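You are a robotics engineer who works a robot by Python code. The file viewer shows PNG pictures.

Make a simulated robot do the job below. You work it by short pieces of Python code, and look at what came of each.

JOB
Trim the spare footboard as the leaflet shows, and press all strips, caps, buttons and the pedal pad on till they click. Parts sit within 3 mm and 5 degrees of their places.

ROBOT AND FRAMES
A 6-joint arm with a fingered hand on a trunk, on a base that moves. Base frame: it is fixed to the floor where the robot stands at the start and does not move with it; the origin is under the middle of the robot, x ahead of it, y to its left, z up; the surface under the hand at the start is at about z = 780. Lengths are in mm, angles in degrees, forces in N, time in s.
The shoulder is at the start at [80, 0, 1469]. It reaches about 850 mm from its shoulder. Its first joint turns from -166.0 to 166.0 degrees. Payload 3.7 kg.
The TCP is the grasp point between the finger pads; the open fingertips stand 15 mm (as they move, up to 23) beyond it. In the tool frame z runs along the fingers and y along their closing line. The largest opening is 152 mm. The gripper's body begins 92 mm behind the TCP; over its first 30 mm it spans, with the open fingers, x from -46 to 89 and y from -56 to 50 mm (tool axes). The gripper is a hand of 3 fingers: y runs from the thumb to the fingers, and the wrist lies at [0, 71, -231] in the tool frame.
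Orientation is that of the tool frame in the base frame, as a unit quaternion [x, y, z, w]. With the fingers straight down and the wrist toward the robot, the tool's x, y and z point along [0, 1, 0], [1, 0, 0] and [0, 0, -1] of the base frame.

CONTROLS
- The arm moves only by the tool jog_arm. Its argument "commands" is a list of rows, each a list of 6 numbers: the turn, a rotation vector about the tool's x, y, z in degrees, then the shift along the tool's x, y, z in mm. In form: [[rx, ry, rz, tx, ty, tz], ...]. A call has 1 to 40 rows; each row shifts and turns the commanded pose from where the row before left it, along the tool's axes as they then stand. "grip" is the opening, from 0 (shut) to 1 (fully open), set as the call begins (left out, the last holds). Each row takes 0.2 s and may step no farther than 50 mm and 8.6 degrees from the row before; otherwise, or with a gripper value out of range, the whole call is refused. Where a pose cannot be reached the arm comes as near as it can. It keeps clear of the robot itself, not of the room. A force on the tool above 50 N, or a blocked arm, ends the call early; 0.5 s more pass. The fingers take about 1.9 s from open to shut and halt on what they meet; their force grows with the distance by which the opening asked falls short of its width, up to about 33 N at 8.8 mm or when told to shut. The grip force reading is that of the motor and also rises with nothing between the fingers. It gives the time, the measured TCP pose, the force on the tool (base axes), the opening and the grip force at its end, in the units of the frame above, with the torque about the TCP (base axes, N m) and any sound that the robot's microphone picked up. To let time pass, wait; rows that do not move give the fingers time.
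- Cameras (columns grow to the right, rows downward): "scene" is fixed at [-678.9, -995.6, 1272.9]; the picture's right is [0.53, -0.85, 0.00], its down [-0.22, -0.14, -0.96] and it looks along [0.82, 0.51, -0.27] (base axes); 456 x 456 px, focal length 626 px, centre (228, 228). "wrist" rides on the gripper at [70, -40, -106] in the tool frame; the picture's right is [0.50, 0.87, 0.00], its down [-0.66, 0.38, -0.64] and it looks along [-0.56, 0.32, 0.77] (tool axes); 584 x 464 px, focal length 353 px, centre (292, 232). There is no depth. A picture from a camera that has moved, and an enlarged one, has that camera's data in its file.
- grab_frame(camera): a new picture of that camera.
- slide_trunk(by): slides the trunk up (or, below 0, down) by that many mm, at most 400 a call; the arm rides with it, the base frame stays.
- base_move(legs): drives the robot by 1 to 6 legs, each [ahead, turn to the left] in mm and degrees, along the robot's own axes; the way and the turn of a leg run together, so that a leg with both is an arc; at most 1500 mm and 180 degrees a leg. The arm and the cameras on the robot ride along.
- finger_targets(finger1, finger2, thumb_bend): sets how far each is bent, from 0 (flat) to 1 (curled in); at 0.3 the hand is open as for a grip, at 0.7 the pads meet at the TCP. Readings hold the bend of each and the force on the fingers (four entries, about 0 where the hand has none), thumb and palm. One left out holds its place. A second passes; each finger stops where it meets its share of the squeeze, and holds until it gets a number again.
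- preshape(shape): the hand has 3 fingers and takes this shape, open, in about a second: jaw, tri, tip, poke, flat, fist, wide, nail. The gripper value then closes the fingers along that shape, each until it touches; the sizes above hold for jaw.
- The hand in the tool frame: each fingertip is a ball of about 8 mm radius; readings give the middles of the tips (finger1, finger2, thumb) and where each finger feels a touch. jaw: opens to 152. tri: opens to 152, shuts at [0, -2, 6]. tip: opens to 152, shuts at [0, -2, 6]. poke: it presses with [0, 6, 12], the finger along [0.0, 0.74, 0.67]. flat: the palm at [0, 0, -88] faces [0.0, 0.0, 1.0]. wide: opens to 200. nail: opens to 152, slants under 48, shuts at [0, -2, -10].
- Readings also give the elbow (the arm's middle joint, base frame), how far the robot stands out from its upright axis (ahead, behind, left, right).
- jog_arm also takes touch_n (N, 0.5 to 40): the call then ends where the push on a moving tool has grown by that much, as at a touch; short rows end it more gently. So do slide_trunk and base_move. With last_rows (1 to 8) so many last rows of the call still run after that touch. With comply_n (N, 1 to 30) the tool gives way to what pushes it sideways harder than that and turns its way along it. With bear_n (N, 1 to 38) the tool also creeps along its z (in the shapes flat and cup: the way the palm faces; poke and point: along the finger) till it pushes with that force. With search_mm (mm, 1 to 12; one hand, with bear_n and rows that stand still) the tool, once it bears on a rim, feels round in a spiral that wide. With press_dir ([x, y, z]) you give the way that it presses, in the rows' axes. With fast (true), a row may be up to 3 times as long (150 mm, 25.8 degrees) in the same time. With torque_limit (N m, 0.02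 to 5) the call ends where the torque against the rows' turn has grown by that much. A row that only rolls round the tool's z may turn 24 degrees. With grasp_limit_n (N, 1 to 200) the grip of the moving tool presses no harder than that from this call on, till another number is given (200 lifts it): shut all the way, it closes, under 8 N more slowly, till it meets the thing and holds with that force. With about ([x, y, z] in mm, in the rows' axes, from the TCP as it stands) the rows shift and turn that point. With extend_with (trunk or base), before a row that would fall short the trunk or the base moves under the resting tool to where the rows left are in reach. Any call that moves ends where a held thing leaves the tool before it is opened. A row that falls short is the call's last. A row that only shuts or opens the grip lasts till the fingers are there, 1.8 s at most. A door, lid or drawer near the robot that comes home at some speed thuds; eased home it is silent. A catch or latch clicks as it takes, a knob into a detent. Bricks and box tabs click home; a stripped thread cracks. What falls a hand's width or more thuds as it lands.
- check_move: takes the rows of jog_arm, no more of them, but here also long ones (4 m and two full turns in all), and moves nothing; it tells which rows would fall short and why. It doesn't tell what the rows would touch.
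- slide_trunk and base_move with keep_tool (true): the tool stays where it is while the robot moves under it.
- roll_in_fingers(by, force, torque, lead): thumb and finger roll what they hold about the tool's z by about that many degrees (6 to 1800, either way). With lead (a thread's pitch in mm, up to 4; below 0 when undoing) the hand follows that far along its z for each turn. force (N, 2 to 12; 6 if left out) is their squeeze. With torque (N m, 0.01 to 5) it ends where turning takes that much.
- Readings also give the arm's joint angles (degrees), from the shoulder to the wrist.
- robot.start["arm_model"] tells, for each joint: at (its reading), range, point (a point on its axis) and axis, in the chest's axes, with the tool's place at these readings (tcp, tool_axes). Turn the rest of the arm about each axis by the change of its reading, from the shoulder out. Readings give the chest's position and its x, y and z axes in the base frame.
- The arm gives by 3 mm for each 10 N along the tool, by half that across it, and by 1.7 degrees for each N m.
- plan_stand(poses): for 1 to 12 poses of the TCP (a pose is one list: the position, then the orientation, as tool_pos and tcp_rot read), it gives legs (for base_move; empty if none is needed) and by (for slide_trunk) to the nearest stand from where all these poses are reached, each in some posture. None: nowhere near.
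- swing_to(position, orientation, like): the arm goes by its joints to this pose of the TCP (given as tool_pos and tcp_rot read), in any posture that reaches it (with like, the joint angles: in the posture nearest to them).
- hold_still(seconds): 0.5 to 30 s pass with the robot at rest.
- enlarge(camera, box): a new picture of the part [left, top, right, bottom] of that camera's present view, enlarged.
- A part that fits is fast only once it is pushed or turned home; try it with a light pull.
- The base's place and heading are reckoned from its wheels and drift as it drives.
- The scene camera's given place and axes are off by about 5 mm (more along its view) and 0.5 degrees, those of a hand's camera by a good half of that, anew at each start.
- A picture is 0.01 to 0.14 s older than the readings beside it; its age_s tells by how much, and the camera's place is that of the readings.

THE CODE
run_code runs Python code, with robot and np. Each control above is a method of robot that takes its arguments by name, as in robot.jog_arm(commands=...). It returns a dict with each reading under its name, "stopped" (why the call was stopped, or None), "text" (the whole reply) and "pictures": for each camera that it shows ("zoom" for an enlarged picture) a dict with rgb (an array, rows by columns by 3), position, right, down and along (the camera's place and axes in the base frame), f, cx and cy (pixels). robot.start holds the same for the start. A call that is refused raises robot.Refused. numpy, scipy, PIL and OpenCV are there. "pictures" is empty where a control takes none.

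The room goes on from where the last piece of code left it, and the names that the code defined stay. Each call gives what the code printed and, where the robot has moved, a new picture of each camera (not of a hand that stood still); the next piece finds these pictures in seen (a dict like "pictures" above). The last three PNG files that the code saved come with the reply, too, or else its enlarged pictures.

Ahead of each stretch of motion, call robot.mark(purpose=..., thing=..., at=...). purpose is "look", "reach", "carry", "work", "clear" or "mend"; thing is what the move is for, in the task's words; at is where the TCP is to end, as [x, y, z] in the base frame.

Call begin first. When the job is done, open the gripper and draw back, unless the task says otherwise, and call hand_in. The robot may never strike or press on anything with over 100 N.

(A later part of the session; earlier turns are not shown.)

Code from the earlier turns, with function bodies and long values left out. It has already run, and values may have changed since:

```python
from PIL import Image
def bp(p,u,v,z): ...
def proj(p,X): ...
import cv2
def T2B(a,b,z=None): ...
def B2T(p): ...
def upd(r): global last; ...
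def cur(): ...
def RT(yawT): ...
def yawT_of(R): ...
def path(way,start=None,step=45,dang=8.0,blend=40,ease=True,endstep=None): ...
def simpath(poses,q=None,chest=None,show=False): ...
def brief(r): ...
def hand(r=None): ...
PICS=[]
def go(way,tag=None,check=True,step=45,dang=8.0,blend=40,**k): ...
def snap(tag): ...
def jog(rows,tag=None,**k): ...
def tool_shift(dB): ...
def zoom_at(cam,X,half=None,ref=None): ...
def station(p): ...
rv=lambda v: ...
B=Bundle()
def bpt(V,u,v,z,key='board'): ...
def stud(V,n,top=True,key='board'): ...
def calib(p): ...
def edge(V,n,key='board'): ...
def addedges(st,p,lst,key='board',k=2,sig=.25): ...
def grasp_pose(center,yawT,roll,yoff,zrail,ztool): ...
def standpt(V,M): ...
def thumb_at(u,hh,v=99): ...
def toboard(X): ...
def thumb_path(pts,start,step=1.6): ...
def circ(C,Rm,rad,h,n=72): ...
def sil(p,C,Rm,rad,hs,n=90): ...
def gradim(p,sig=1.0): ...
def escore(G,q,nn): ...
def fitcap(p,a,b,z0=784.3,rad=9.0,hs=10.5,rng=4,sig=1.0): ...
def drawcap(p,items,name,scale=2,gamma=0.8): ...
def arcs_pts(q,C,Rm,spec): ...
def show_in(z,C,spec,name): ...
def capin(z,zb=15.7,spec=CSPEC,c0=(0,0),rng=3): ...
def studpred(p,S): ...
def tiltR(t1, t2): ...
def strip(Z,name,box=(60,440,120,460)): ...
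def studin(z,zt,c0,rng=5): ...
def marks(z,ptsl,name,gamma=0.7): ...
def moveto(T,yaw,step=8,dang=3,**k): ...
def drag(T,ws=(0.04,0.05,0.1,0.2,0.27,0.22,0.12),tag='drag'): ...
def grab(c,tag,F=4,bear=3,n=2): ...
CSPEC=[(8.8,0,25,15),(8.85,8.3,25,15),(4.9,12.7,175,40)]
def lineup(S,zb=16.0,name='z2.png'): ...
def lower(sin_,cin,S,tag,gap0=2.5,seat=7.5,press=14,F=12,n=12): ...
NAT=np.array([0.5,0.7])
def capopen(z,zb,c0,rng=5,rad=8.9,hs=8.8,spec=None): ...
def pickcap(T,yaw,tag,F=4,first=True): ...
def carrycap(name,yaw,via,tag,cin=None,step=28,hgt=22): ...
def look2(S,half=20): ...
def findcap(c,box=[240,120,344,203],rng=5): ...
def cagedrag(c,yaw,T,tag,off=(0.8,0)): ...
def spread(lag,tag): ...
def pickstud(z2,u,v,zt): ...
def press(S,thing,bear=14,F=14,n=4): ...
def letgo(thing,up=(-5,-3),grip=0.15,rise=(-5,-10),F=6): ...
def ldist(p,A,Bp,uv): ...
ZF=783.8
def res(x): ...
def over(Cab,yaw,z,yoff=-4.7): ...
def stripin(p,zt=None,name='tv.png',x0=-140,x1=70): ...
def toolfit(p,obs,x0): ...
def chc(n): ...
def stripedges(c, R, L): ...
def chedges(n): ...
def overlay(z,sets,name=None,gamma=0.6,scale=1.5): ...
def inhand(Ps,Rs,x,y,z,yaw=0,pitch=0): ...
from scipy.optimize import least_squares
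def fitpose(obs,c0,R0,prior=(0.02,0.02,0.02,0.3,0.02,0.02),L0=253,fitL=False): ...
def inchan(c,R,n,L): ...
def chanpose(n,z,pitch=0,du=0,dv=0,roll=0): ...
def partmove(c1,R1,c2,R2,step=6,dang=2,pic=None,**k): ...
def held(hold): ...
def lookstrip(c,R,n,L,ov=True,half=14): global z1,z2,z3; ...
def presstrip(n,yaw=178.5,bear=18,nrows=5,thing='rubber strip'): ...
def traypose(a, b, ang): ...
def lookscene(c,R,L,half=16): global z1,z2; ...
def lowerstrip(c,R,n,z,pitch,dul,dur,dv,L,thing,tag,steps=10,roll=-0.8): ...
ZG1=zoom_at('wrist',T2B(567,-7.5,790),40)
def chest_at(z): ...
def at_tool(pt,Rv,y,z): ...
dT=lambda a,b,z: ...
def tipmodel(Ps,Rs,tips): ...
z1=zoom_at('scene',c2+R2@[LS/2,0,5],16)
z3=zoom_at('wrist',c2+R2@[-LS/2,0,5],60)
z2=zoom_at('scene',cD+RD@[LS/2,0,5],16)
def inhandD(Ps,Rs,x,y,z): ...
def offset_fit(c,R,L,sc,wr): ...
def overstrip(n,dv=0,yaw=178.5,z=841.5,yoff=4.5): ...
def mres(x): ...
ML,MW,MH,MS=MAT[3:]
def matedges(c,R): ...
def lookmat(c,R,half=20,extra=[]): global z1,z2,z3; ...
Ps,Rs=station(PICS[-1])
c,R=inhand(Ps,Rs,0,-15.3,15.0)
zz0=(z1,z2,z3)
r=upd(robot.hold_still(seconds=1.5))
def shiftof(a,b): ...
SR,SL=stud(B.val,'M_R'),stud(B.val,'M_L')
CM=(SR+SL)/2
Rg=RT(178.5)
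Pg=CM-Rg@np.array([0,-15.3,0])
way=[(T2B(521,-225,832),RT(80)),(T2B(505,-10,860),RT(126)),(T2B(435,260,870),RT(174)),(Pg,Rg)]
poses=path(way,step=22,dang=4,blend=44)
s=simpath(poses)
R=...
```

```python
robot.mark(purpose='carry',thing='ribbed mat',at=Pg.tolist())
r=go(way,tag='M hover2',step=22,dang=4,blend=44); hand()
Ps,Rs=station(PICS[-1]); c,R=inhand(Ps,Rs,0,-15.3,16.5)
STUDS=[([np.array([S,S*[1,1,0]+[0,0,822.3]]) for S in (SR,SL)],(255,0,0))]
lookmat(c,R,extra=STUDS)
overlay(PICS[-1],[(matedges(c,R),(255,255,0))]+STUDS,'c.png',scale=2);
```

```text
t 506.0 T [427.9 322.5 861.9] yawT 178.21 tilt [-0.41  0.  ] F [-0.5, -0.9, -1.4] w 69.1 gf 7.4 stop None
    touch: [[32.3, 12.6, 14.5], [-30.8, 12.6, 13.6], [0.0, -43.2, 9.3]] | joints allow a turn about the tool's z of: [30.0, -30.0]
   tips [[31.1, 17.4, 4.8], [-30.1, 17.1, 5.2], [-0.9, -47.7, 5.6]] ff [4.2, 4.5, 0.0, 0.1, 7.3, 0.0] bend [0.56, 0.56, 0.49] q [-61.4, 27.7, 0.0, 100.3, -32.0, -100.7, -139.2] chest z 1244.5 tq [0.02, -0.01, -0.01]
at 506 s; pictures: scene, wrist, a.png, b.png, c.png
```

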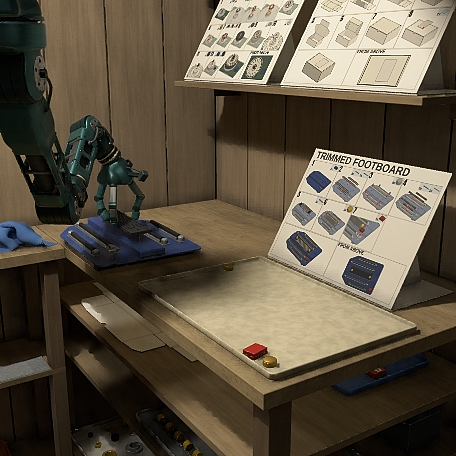

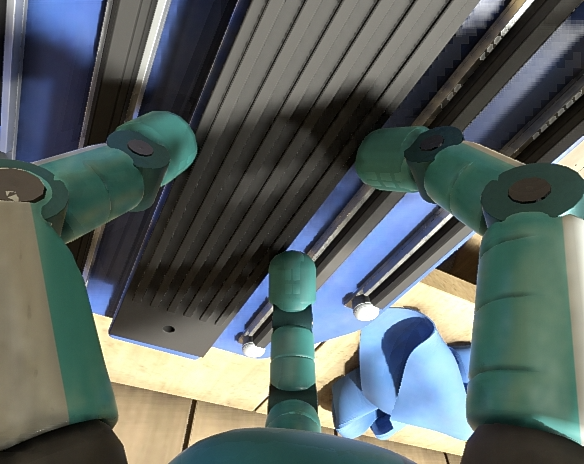

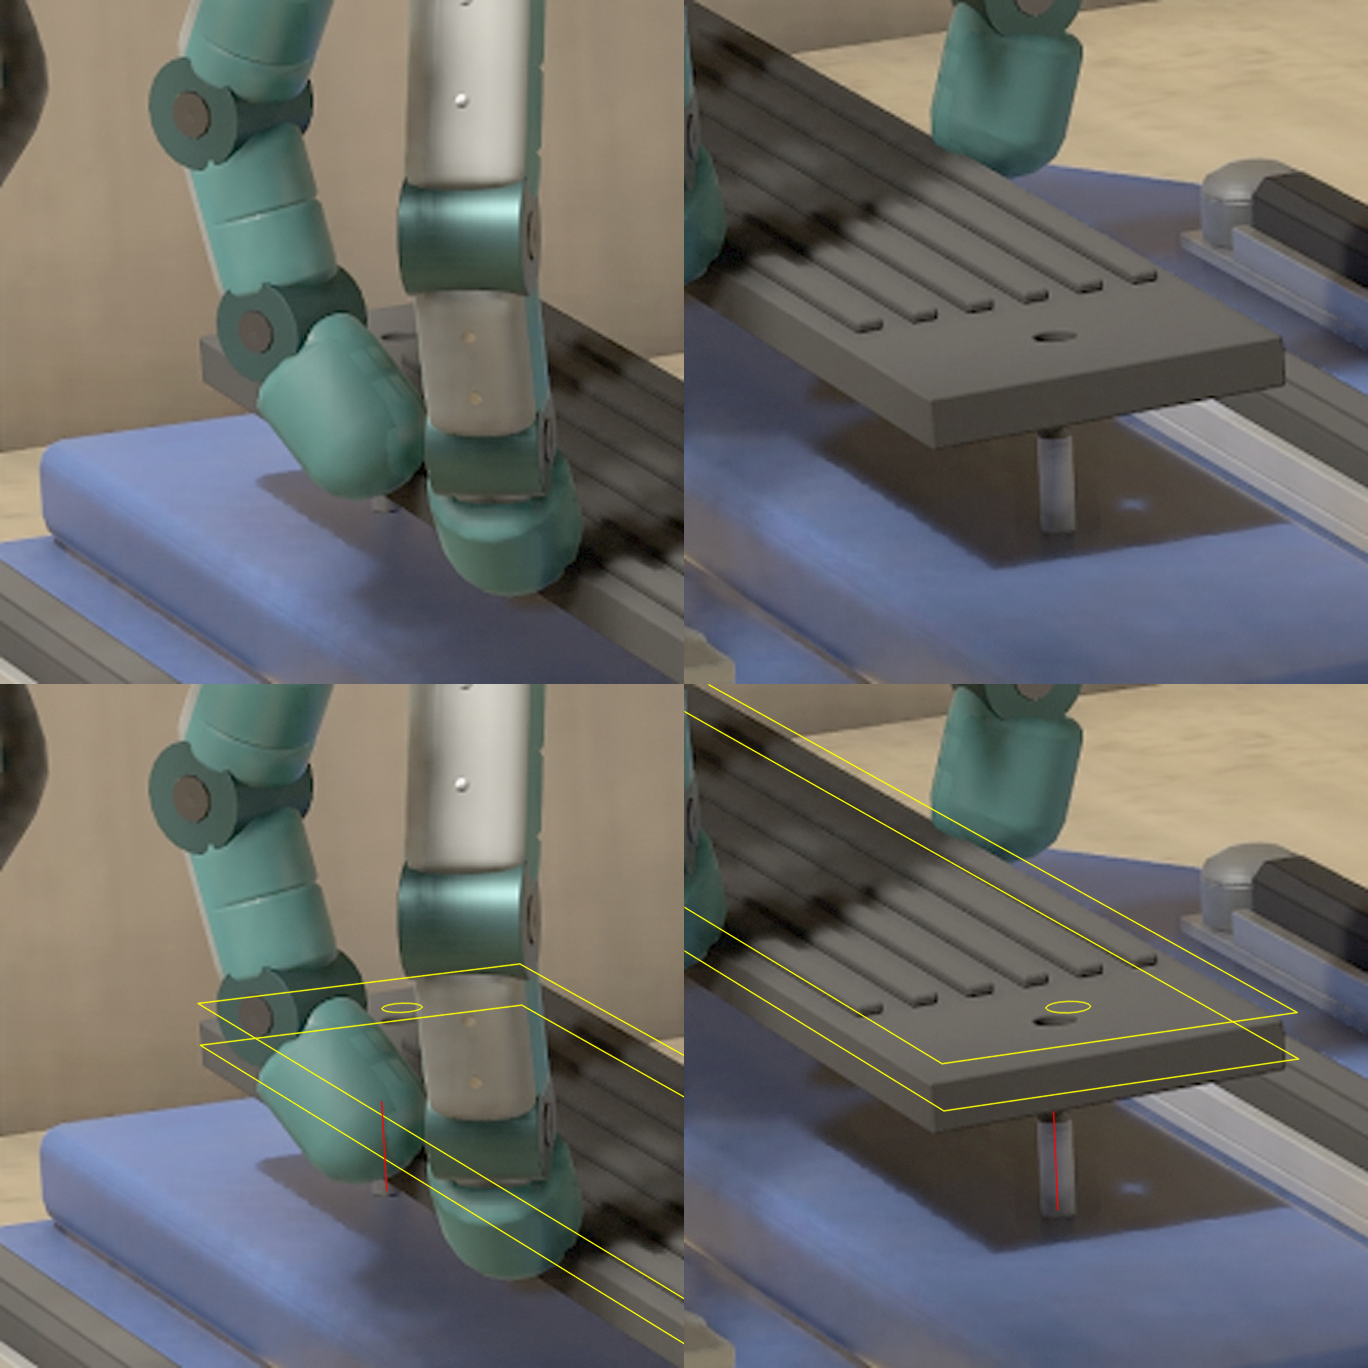

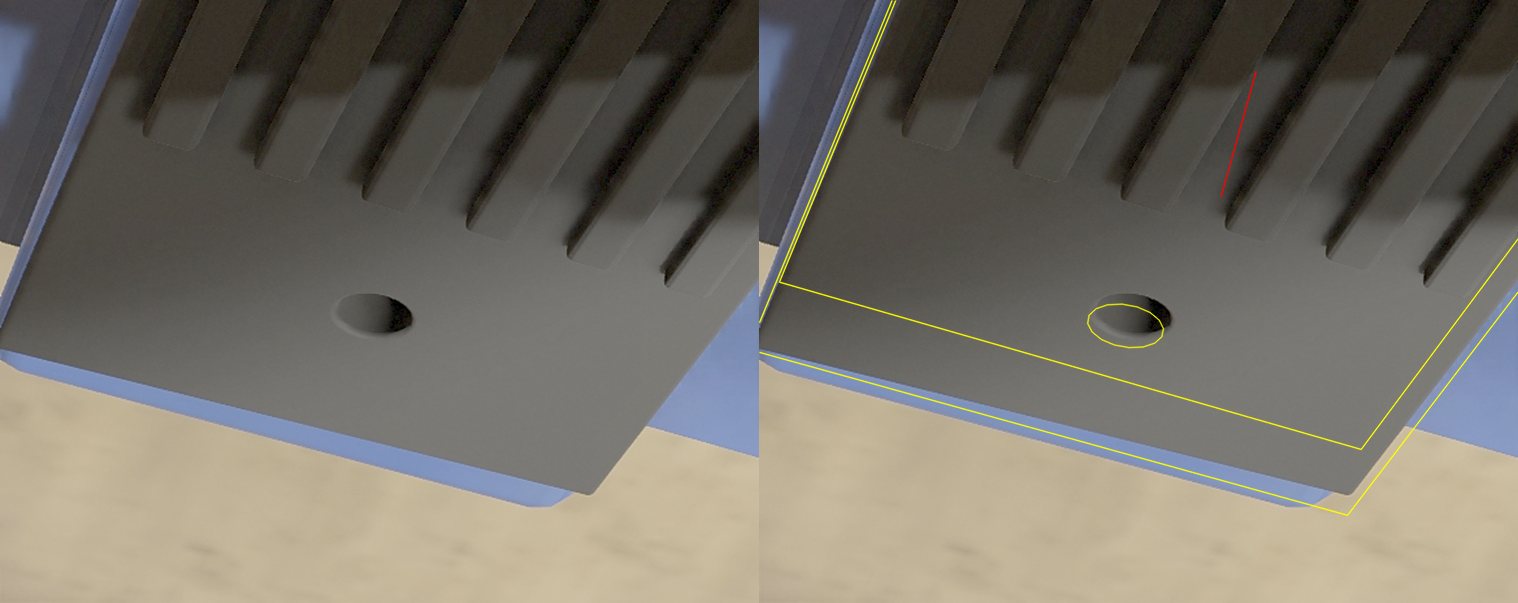

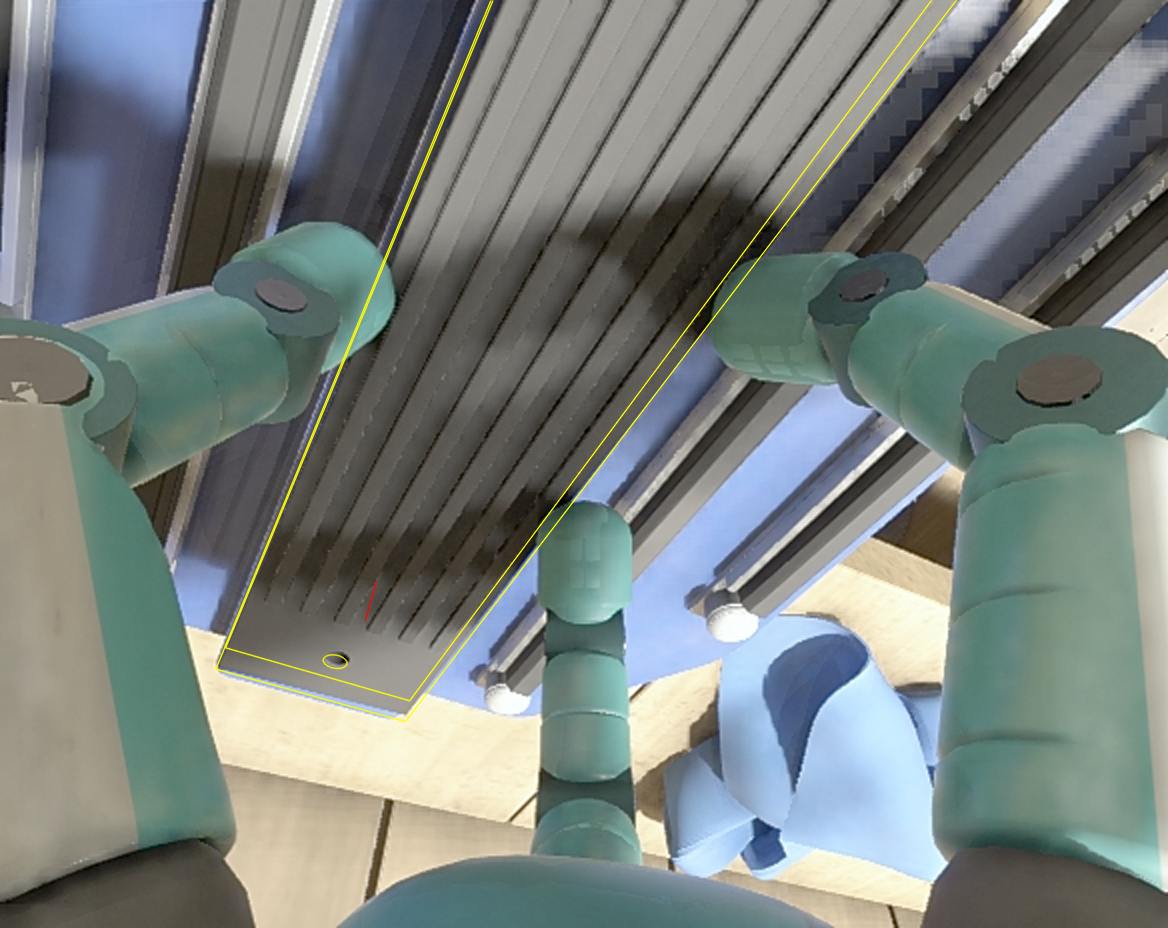

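```python
hw=MW/2; f=MS/ML
obs=[(z2,[(1,-hw,MH),(1,-hw,0),(1,hw,MH),(1,hw,0),(f,0,MH)],[(248,401),(249,448),(599,338),(600,383),(370,336)],1.5),
     (z1,[(-1,-hw,MH),(-1,-hw,0)],[(201,338),(202,380)],1.5),
     (z3,[(-f,0,MH),(-1,-hw,MH)],[(372,314),(592,496)],1.3)]
c1,R1=fitpose(obs,c,R,L0=ML,prior=(0.02,)*6)
def holes(c,R):
    for nm,sx,S in (('left',-1,SL),('right',1,SR)):
        X=c+R@[sx*MS/2,0,0]; print(nm,(toboard(X)[:2]-np.array(toboard(S)[:2])).round(2),'above stud',round(X[2]-S[2],1))
    print('roll',np.degrees(np.arcsin(R[2,1])).round(1),'pitch',np.degrees(np.arcsin(R[2,0])).round(2))
holes(c1,R1)
zc=zoom_at('wrist',bpt(B.val,-67.7,277.6,10),48)
zb=zoom_at('wrist',bpt(B.val,-115.6,197.8,10),48)
Image.fromarray(np.hstack([overlay(zc,[(chedges('NL'),(255,0,0))],scale=1.3),overlay(zb,[(chedges('NS'),(255,0,0))],scale=1.3)])).save('b.png')
```

```text
rms mm 0.31 L 259.0
left [4.89 1.83] above stud 5.9
right [2.12 2.34] above stud 5.9
roll 1.7 pitch -0.0
at 506 s; pictures: b.png
```

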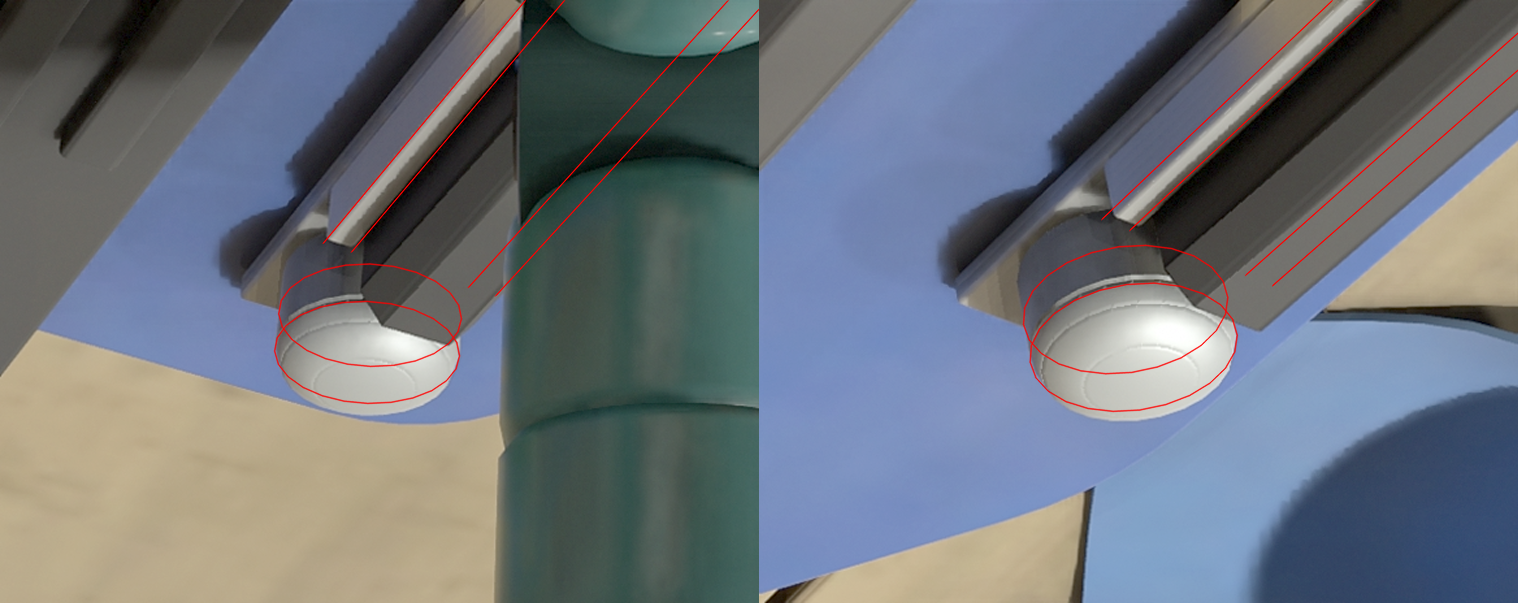

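```python
def fitjoint(sobs,wobs,lms,c0,R0,L):
    S=[(calib(z),np.array(X,float),np.array(uv,float)/s) for z,X,uv,s in sobs]; W=[(calib(z),np.array(X,float),np.array(uv,float)/s) for z,X,uv,s in wobs]
    M=[(calib(z),np.array(X,float),np.array(uv,float)/s) for z,X,uv,s in lms]
    e=lambda q,Y,uv:((proj(q,Y)-uv)*np.linalg.norm(Y-q['position'],axis=1)[:,None]/q['f']).ravel()
    def res(x):
        c=c0+x[:3]; R=R0@rv(x[3:6]); d=x[6:9]; o=[]
        for q,X,uv in S: o+=list(e(q,c+(X*[L/2,1,1])@R.T,uv))
        for q,X,uv in W: o+=list(e(q,c+(X*[L/2,1,1])@R.T-d,uv))
        for q,X,uv in M: o+=list(0.7*e(q,X-d,uv))
        return np.r_[o,x[:6]*0.01,d*0.2]
    s=least_squares(res,np.zeros(9)); print('rms',np.sqrt(np.mean(s.fun**2)).round(2),'wrist offset',(B2T(s.x[6:])-B2T([0,0,0])).round(2))
    return c0+s.x[:3],R0@rv(s.x[3:6]),s.x[6:]
WN=[bpt(B.val,-67.7+du,277.6-11.3,8.7) for du in (9.4,6.9)]; WS=[bpt(B.val,-115.6+du,197.8-11.3,8.7) for du in (9.4,6.9)]
c1,R1,d=fitjoint(obs[:2],obs[2:],[(zc,WN,[(329,238),(348,246)],1.3),(zb,WS,[(358,216),(378,225)],1.3)],c1,R1,ML); holes(c1,R1)
```

```text
rms 0.19 wrist offset [-0.15 -0.46 -0.84]
left [4.69 0.6 ] above stud 5.8
right [1.63 1.12] above stud 6.2
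roll 1.6 pitch 0.1
at 506 s; pictures: none, as the robot has not moved
```

```python
def matpose(z,pitch=0,roll=0):
    c,R=chanpose('FL',z,pitch=pitch,roll=roll); c=CM.copy(); c[2]=z; return c,R
Ps,Rs=station(PICS[-1]); hold=(Rs.T@(c1-d-Ps),Rs.T@R1)
c2,R2=matpose(839.7,roll=0.7)
r=partmove(c1,R1,c2,R2,step=4,dang=1,tag='M low'); hand()
c,R=held(hold); c=c+d; holes(c,R)
lookmat(c,R,extra=STUDS,half=16)
zc=zoom_at('wrist',bpt(B.val,-67.7,277.6,10),48); zb=zoom_at('wrist',bpt(B.val,-115.6,197.8,10),48)
Image.fromarray(np.hstack([overlay(zc,[],scale=1.3),overlay(zb,[],scale=1.3)])).save('c.png')
```

```text
t 506.9 T [424.  321.4 857.1] yawT 178.98 tilt [-0.86  0.15] F [-0.3, 0.1, -1.7] w 68.7 gf 5.1 stop None
    touch: [[32.3, 12.9, 14.9], [-32.9, 13.1, 14.0], [-0.5, -42.3, 9.5]] | joints allow a turn about the tool's z of: [30.0, -30.0]
   tips [[31.1, 17.4, 4.8], [-30.2, 17.1, 5.5], [-0.9, -47.7, 5.6]] ff [3.4, 3.4, 0.0, 0.1, 5.4, 0.0] bend [0.56, 0.56, 0.49] q [-61.2, 27.1, 0.0, 100.7, -31.0, -100.3, -139.5] chest z 1244.5 tq [0.01, 0.05, -0.01]
left [ 0.12 -0.68] above stud 1.4
right [ 0.09 -0.18] above stud 1.1
roll 1.1 pitch -0.08
at 507 s; pictures: scene, wrist, a.png, b.png, c.png
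```

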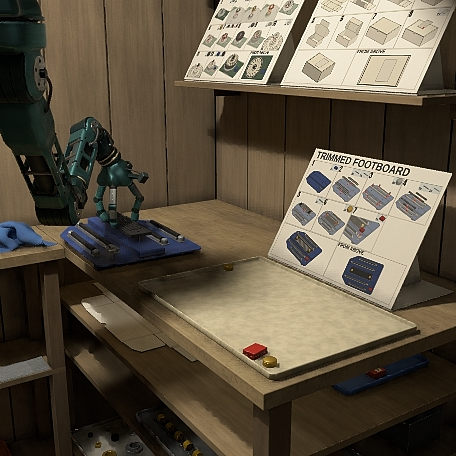

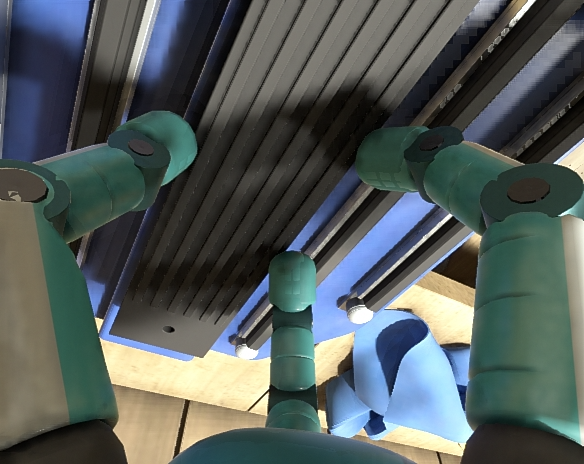

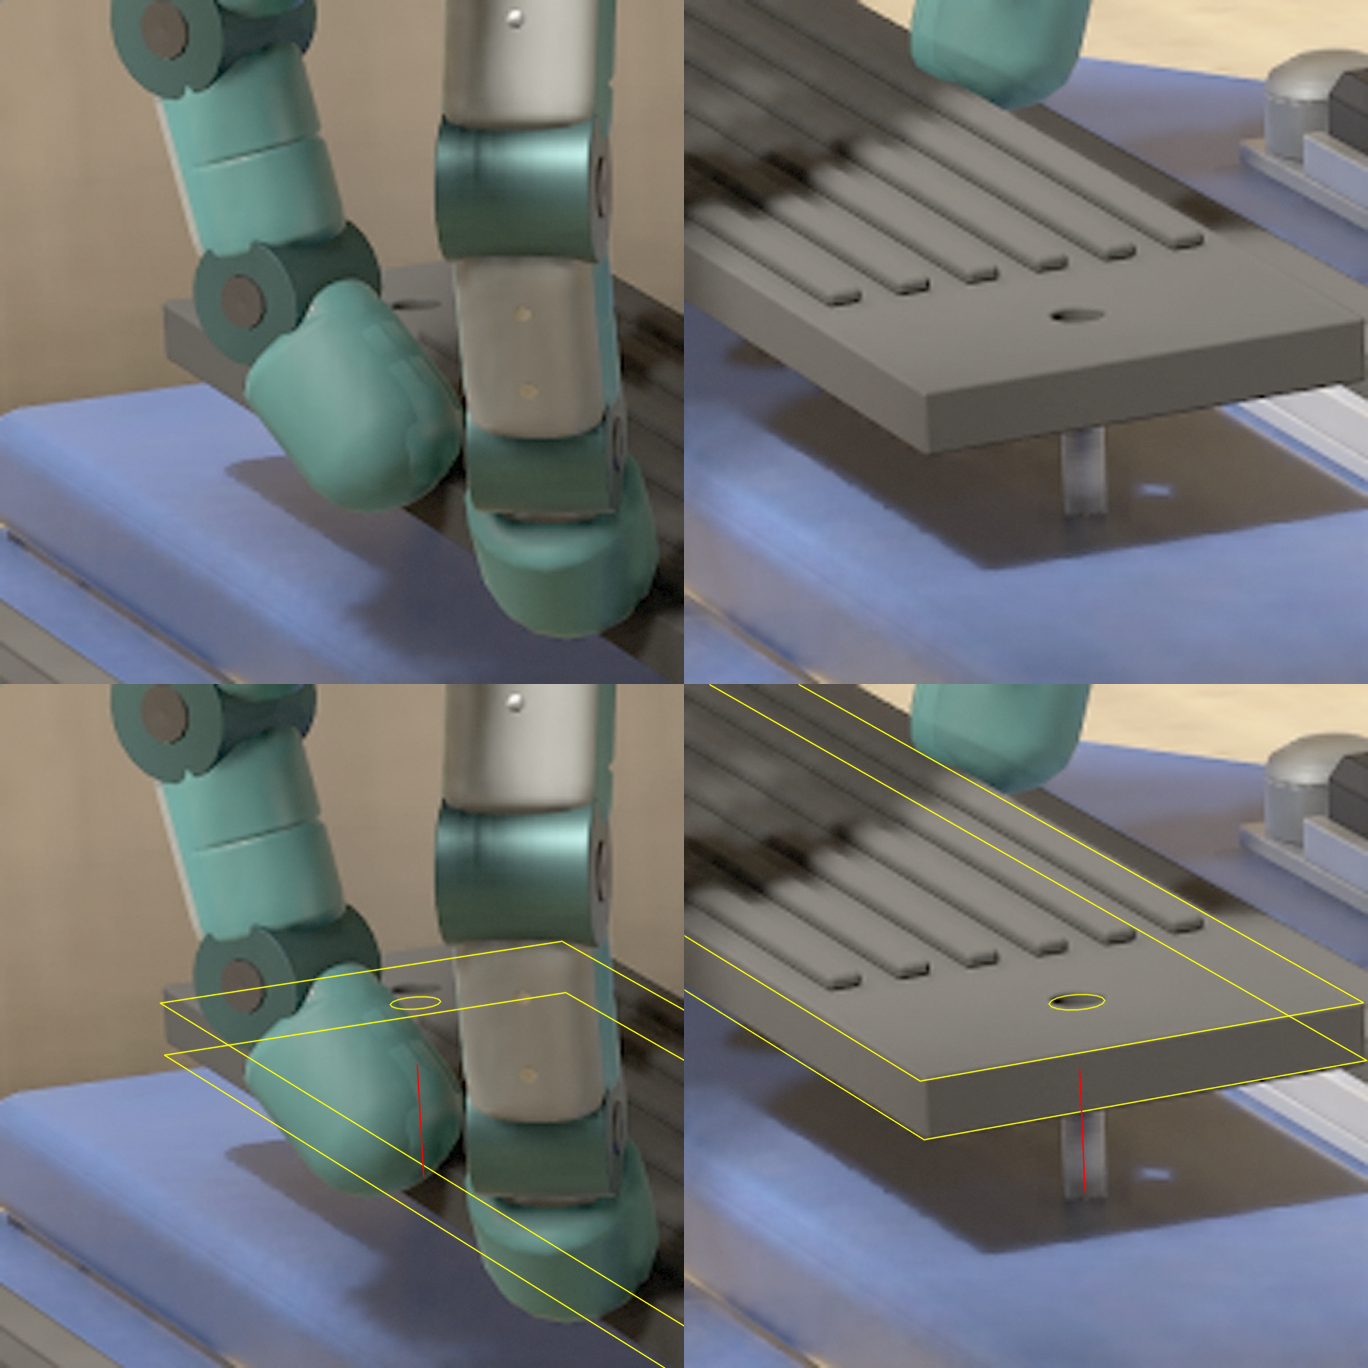

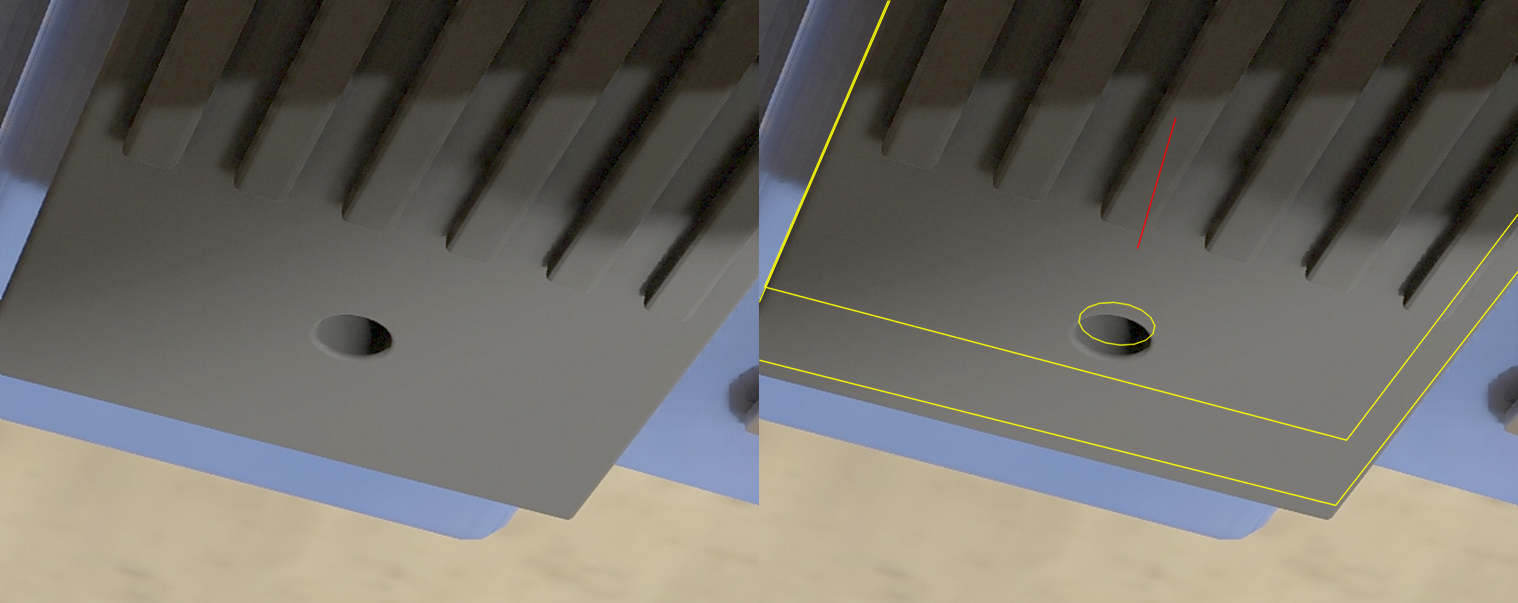

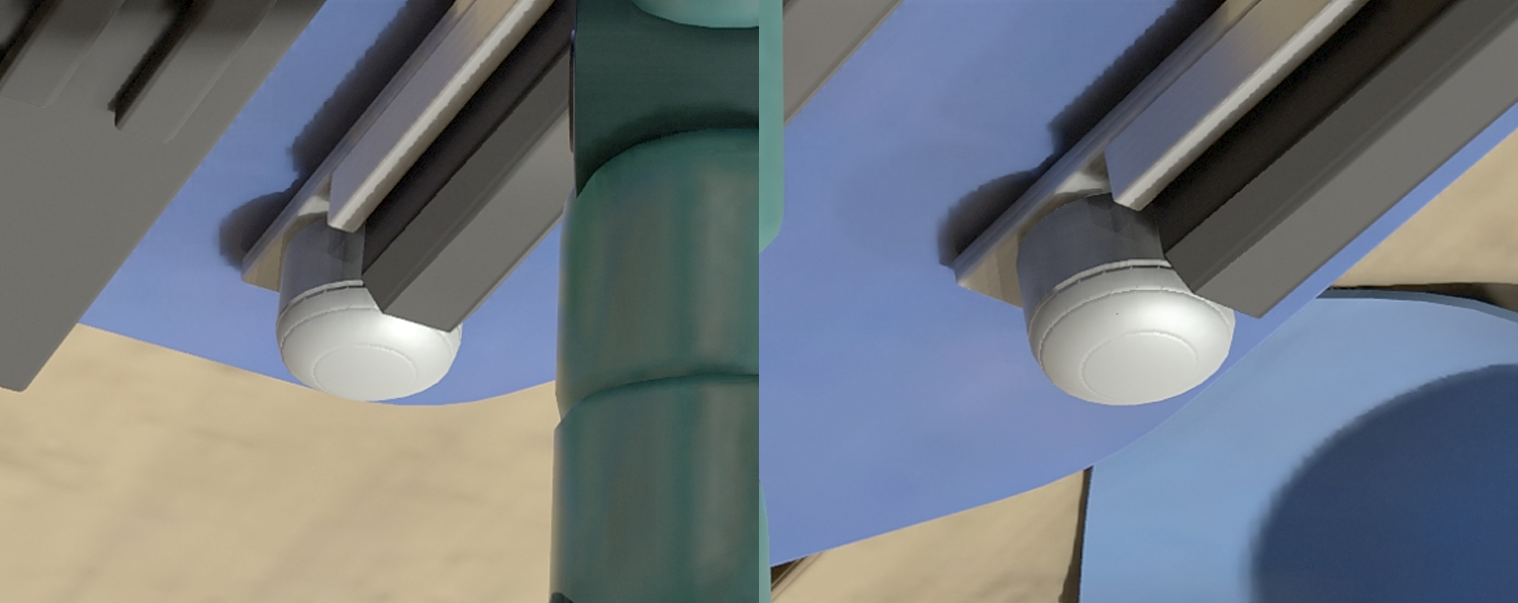

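```python
sobs=[(z2,[(1,-hw,MH),(1,-hw,0),(1,hw,MH),(1,hw,0),(f,0,MH)],[(242,395),(243,454),(678,321),(679,378),(394,315)],1.5),
     (z1,[(-1,-hw,MH),(-1,-hw,0),(-f,0,MH)],[(164,305),(166,355),(415,304)],1.5)]
wobs=[(z3,[(-f,0,MH),(-1,-hw,MH)],[(353,335),(571,520)],1.3)]
c1,R1,d=fitjoint(sobs,wobs,[(zc,WN,[(329,223),(349,231)],1.3),(zb,WS,[(355,201),(377,210)],1.3)],c,R,ML); holes(c1,R1)
```

```text
rms 0.19 wrist offset [ 0.29 -0.14  0.68]
left [ 0.51 -0.35] above stud 3.1
right [0.33 0.16] above stud 1.2
roll 0.8 pitch -0.5
at 507 s; pictures: none, as the robot has not moved
```

```python
Ps,Rs=station(PICS[-1]); hold=(Rs.T@(c1-d-Ps),Rs.T@R1)
robot.mark(purpose='carry',thing='ribbed mat',at=(Ps-[0,0,17]).tolist())
r=jog([[0,0,0]+tool_shift(dT(-0.3,0,-1.0))]+[[0,0,0]+tool_shift([0,0,-1.5])]*4,touch_n=1.5,tag='M thread'); hand()
c,R=held(hold); c=c+d; holes(c,R)
lookmat(c,R,extra=STUDS,half=16)
```

```text
t 508.0 T [425.1 321.6 856.2] yawT 178.98 tilt [-0.86  0.15] F [0.2, -0.4, -0.6] w 66.1 gf 0.0 stop stopped in row 4: the held thing left the tool; the commanded pose is now the measured one
    joints allow a turn about the tool's z of: [30.0, -30.0] | stopped in row 4: the held thing left the tool; the commanded pose is now the measured one
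   tips [[36.0, 20.9, 6.4], [-35.2, 20.9, 6.2], [-0.1, -41.8, 6.4]] ff [0.0, 0.0, 0.1, 0.0, 0.0, 0.0] bend [0.53, 0.53, 0.53] q [-61.2, 27.0, 0.0, 100.5, -31.1, -100.1, -139.3] chest z 1244.5 tq [0.01, -0.02, 0.02]
left [ 0.84 -0.23] above stud 2.2
right [0.5  0.27] above stud 0.3
roll 0.8 pitch -0.5
at 508 s; pictures: scene, wrist, a.png, b.png
```

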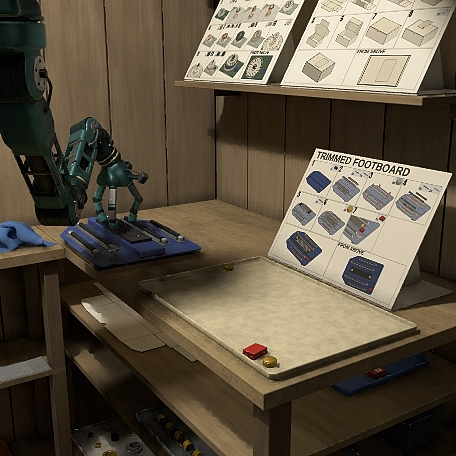

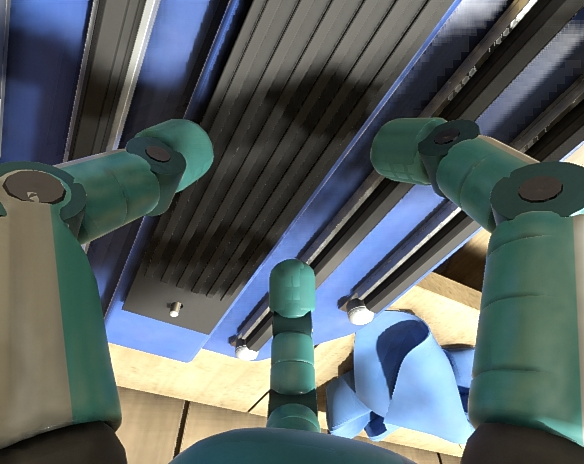

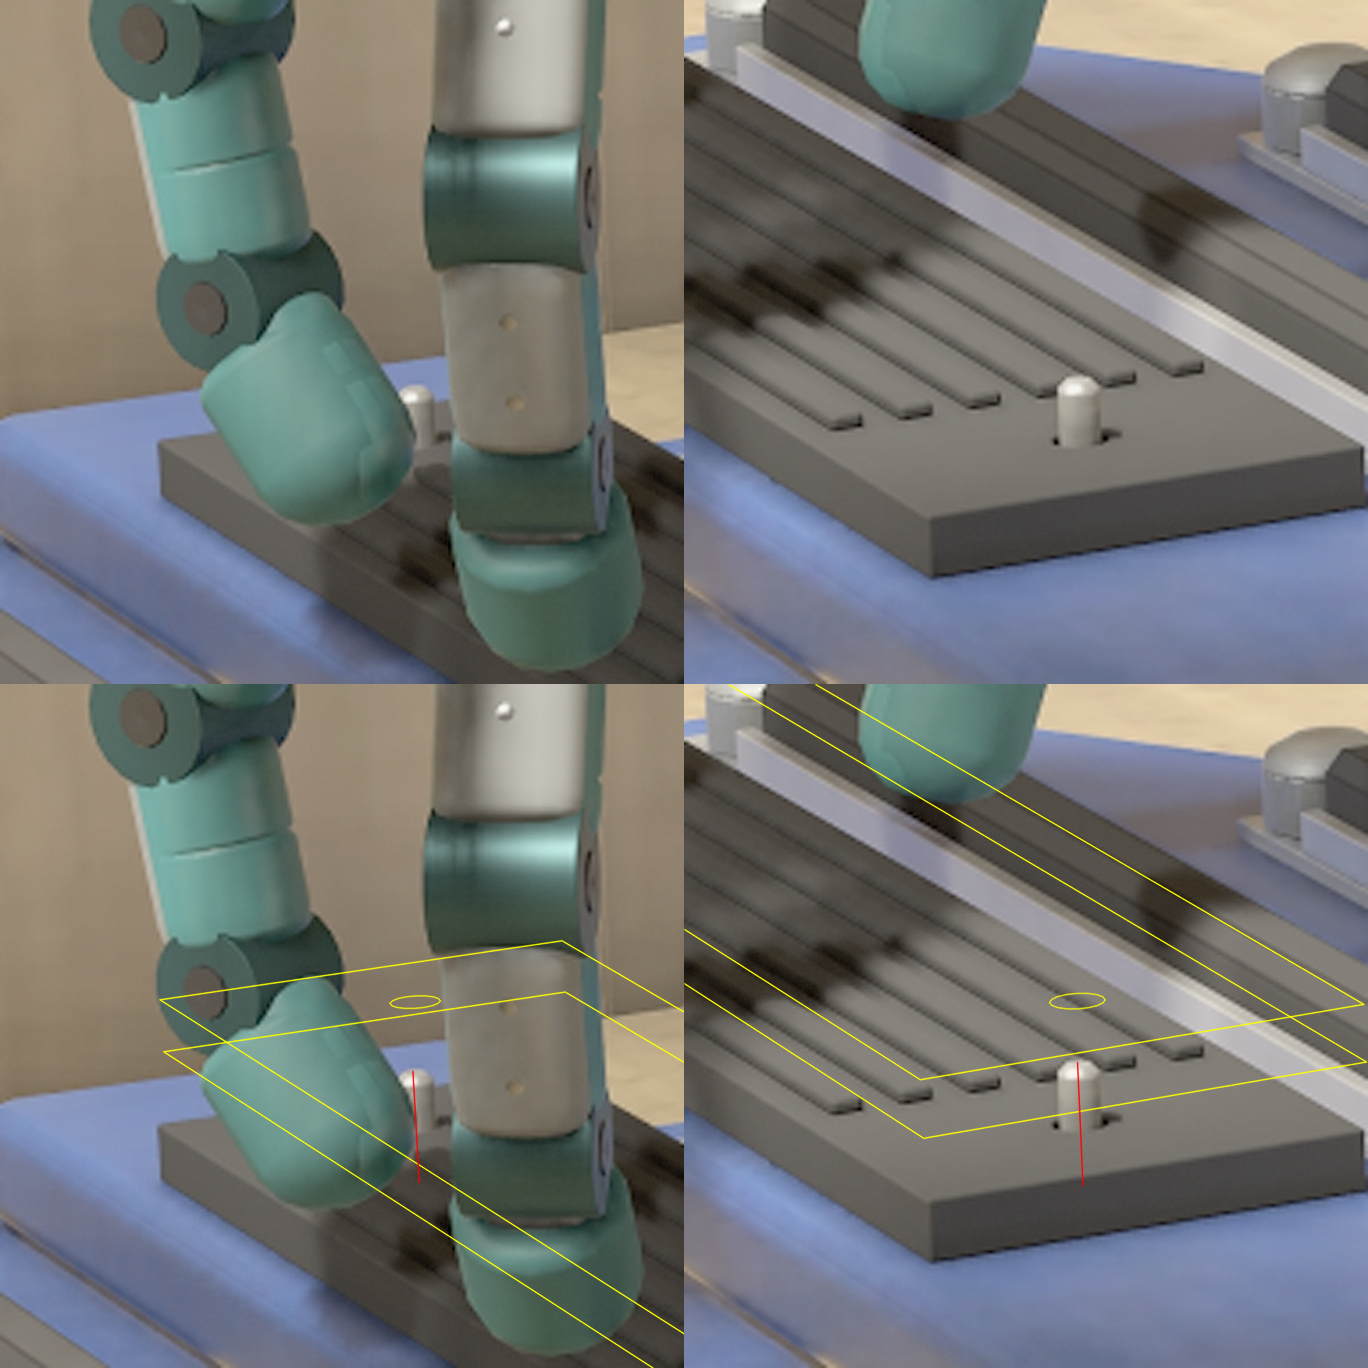

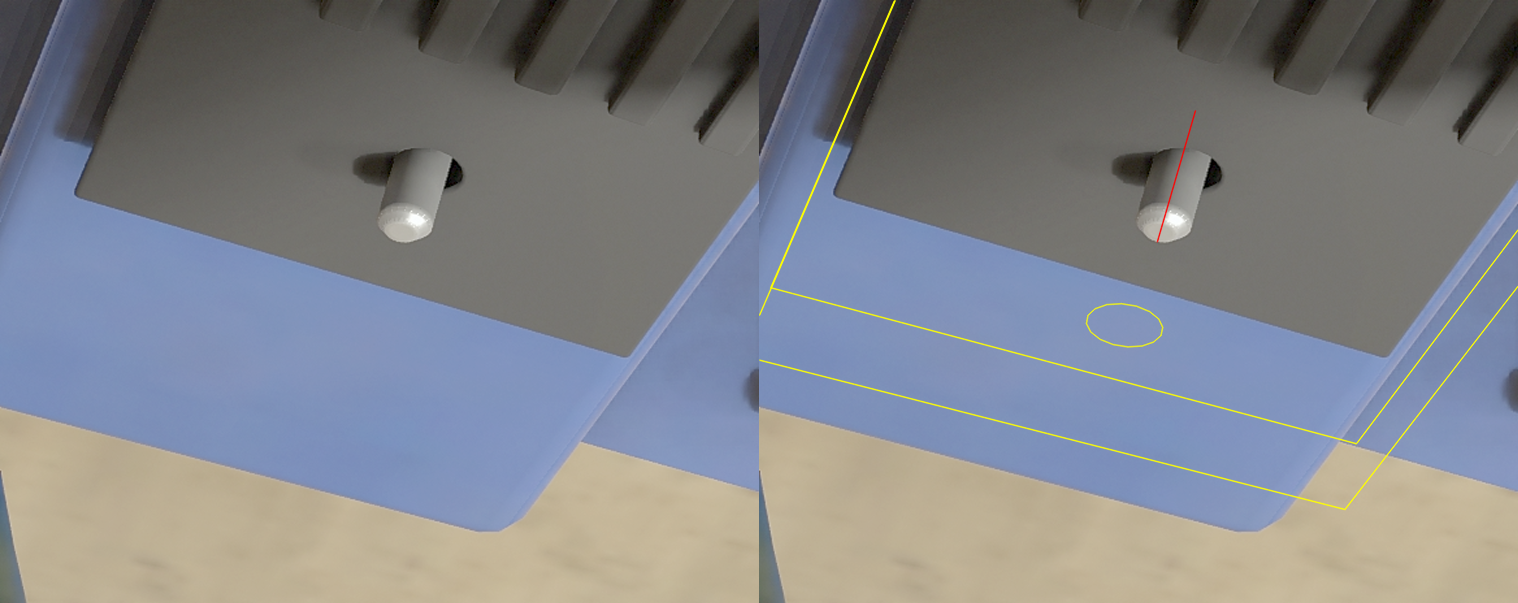

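```python
print(NAT,CSPEC)
zG1=zoom_at('scene',T2B(567,-7.5,790),9); zG2=zoom_at('scene',T2B(366,-447,790),11); zP=zoom_at('scene',T2B(368,-402,790),16)
Image.fromarray(np.hstack([overlay(zG1,[]),overlay(zG2,[])])).save('a.png')
Image.fromarray(np.hstack([overlay(zP,[]),cv2.resize(overlay(ZG1,[]),(861,684))])).save('b.png')
```

```text
[0.5 0.7] [(8.8, 0, 25, 15), (8.85, 8.3, 25, 15), (4.9, 12.7, 175, 40)]
at 508 s; pictures: a.png, b.png
```

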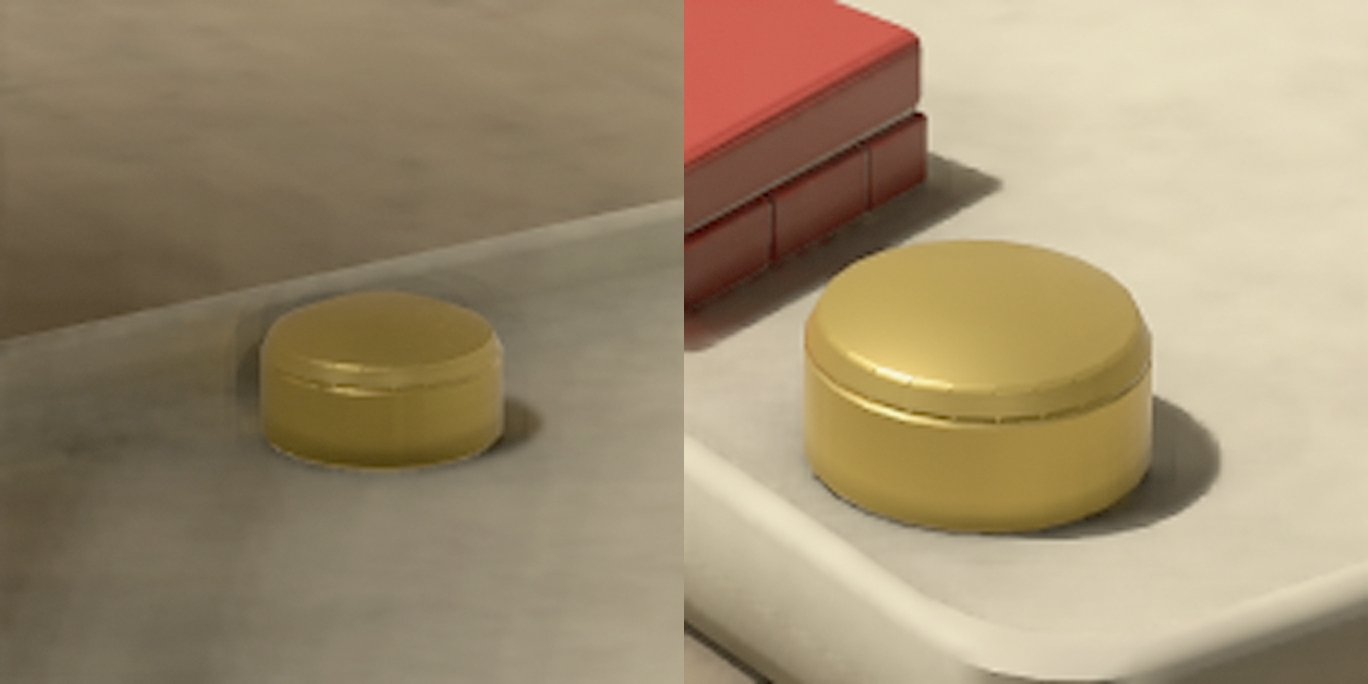

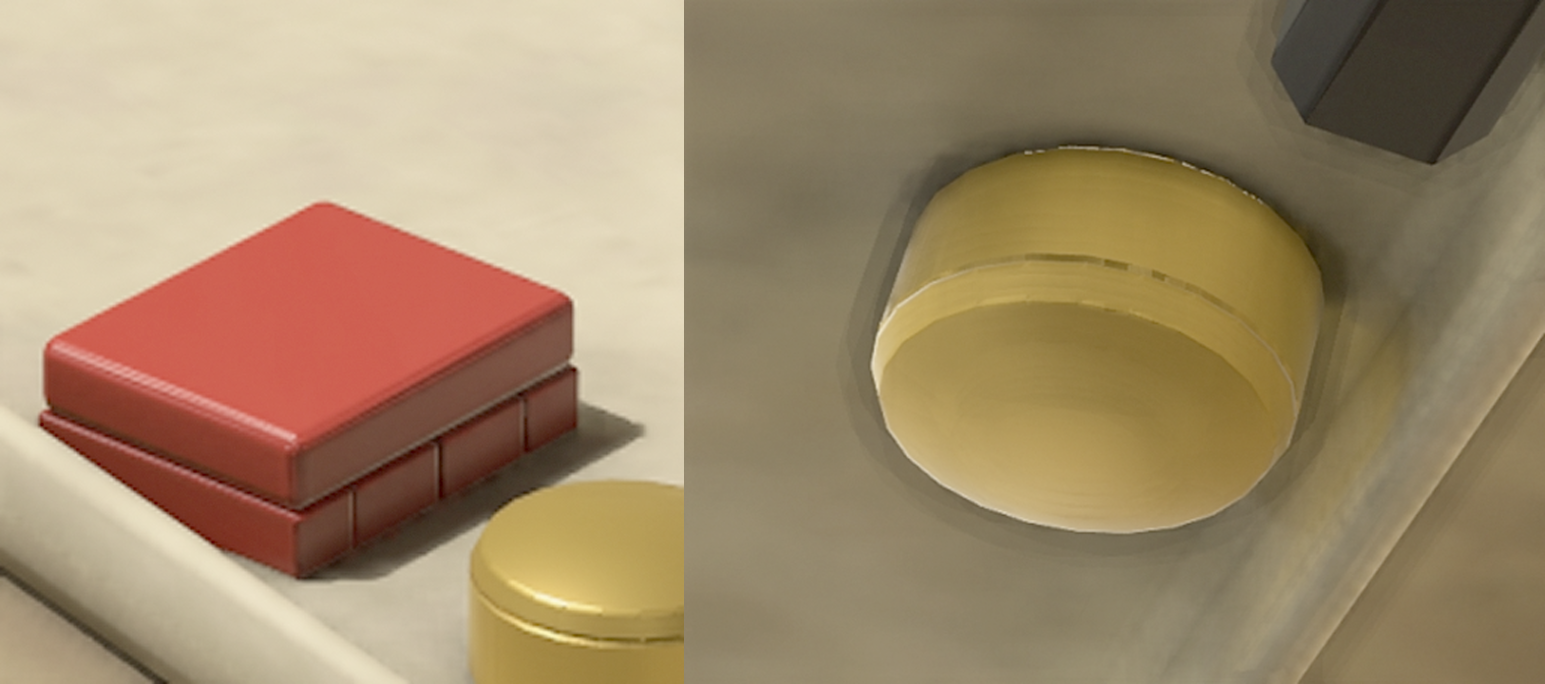

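```python
def btn(z,l,r_,bot,gro,band,top,ymid):
    q=calib(z); X=bp(q,(l+r_)/2/1.5,bot/1.5,ZF); dirn=X-q['position']; dist=np.linalg.norm(dirn); s=1.5*q['f']/((X-q['position'])@q['along'])
    el=np.arcsin(-dirn[2]/dist); h=dirn*[1,1,0]; h/=np.linalg.norm(h)
    rad=(r_-l)/2/s*((X-q['position'])@q['along'])/dist if False else (r_-l)/2/s
    C=X+h*rad
    print('centre',B2T(C).round(1),'rad',round(rad,2),'groove',round((bot-gro)/s/np.cos(el),1),'band',round((bot-band)/s/np.cos(el),1),'el',np.degrees(el).round(1)); return C
G1=btn(zG1,261,504,469,392,372,292,0); G2=btn(zG2,121,469,532,422,390,239,0)
def btnedges(C,R=np.eye(3),prof=((12.7,0),(12.7,8.3),(11.8,10.4))):
    return [np.array([C+R@[r_*np.cos(t),r_*np.sin(t),h] for t in np.linspace(0,2*np.pi,37)]) for r_,h in prof]
Image.fromarray(np.hstack([overlay(zG2,[(btnedges(G2),(255,0,255))]),cv2.resize(overlay(ZG1,[(btnedges(G1),(255,0,255))]),(861,684))])).save('a.png')
q=calib(zP)
pts=[(46,347),(324,201),(573,298),(298,449)]
for h in (13,13.5,14):
    P_=np.array([B2T(bp(q,u/1.5,v/1.5,ZF+h))[:2] for u,v in pts]); print(h,P_.round(1).tolist(),np.linalg.norm(np.roll(P_,-1,0)-P_,axis=1).round(1))
print('bottom corners',[B2T(bp(q,u/1.5,v/1.5,ZF)).round(1) for u,v in ((300,578),(578,428))])
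zK=zoom_at('scene',T2B(365,-455,790),26); qk=calib(zK)
rimE=[np.array([T2B(342,b,793) for b in (-380,-470)]),np.array([T2B(a,-484,793) for a in (350,450)])]
overlay(zK,[(rimE,(0,255,255))],'b.png',scale=2.2);
```

```text
centre [566.6  -7.1 783.8] rad 11.91 groove 8.0 band 10.1 el 19.4
centre [ 369.5 -443.3  783.8] rad 11.77 groove 8.4 band 10.9 el 28.0
13 [[347.5, -395.9], [380.7, -386.5], [387.3, -411.4], [354.2, -421.0]] [34.5 25.8 34.4 25.9]
13.5 [[346.9, -396.7], [380.1, -387.4], [386.7, -412.3], [353.7, -421.8]] [34.4 25.8 34.4 25.9]
14 [[346.4, -397.6], [379.5, -388.2], [386.1, -413.1], [353.1, -422.6]] [34.4 25.8 34.3 25.9]
bottom corners [array([ 356.6, -417.9,  783.8]), array([ 389.7, -409. ,  783.8])]
at 508 s; pictures: a.png, b.png
```

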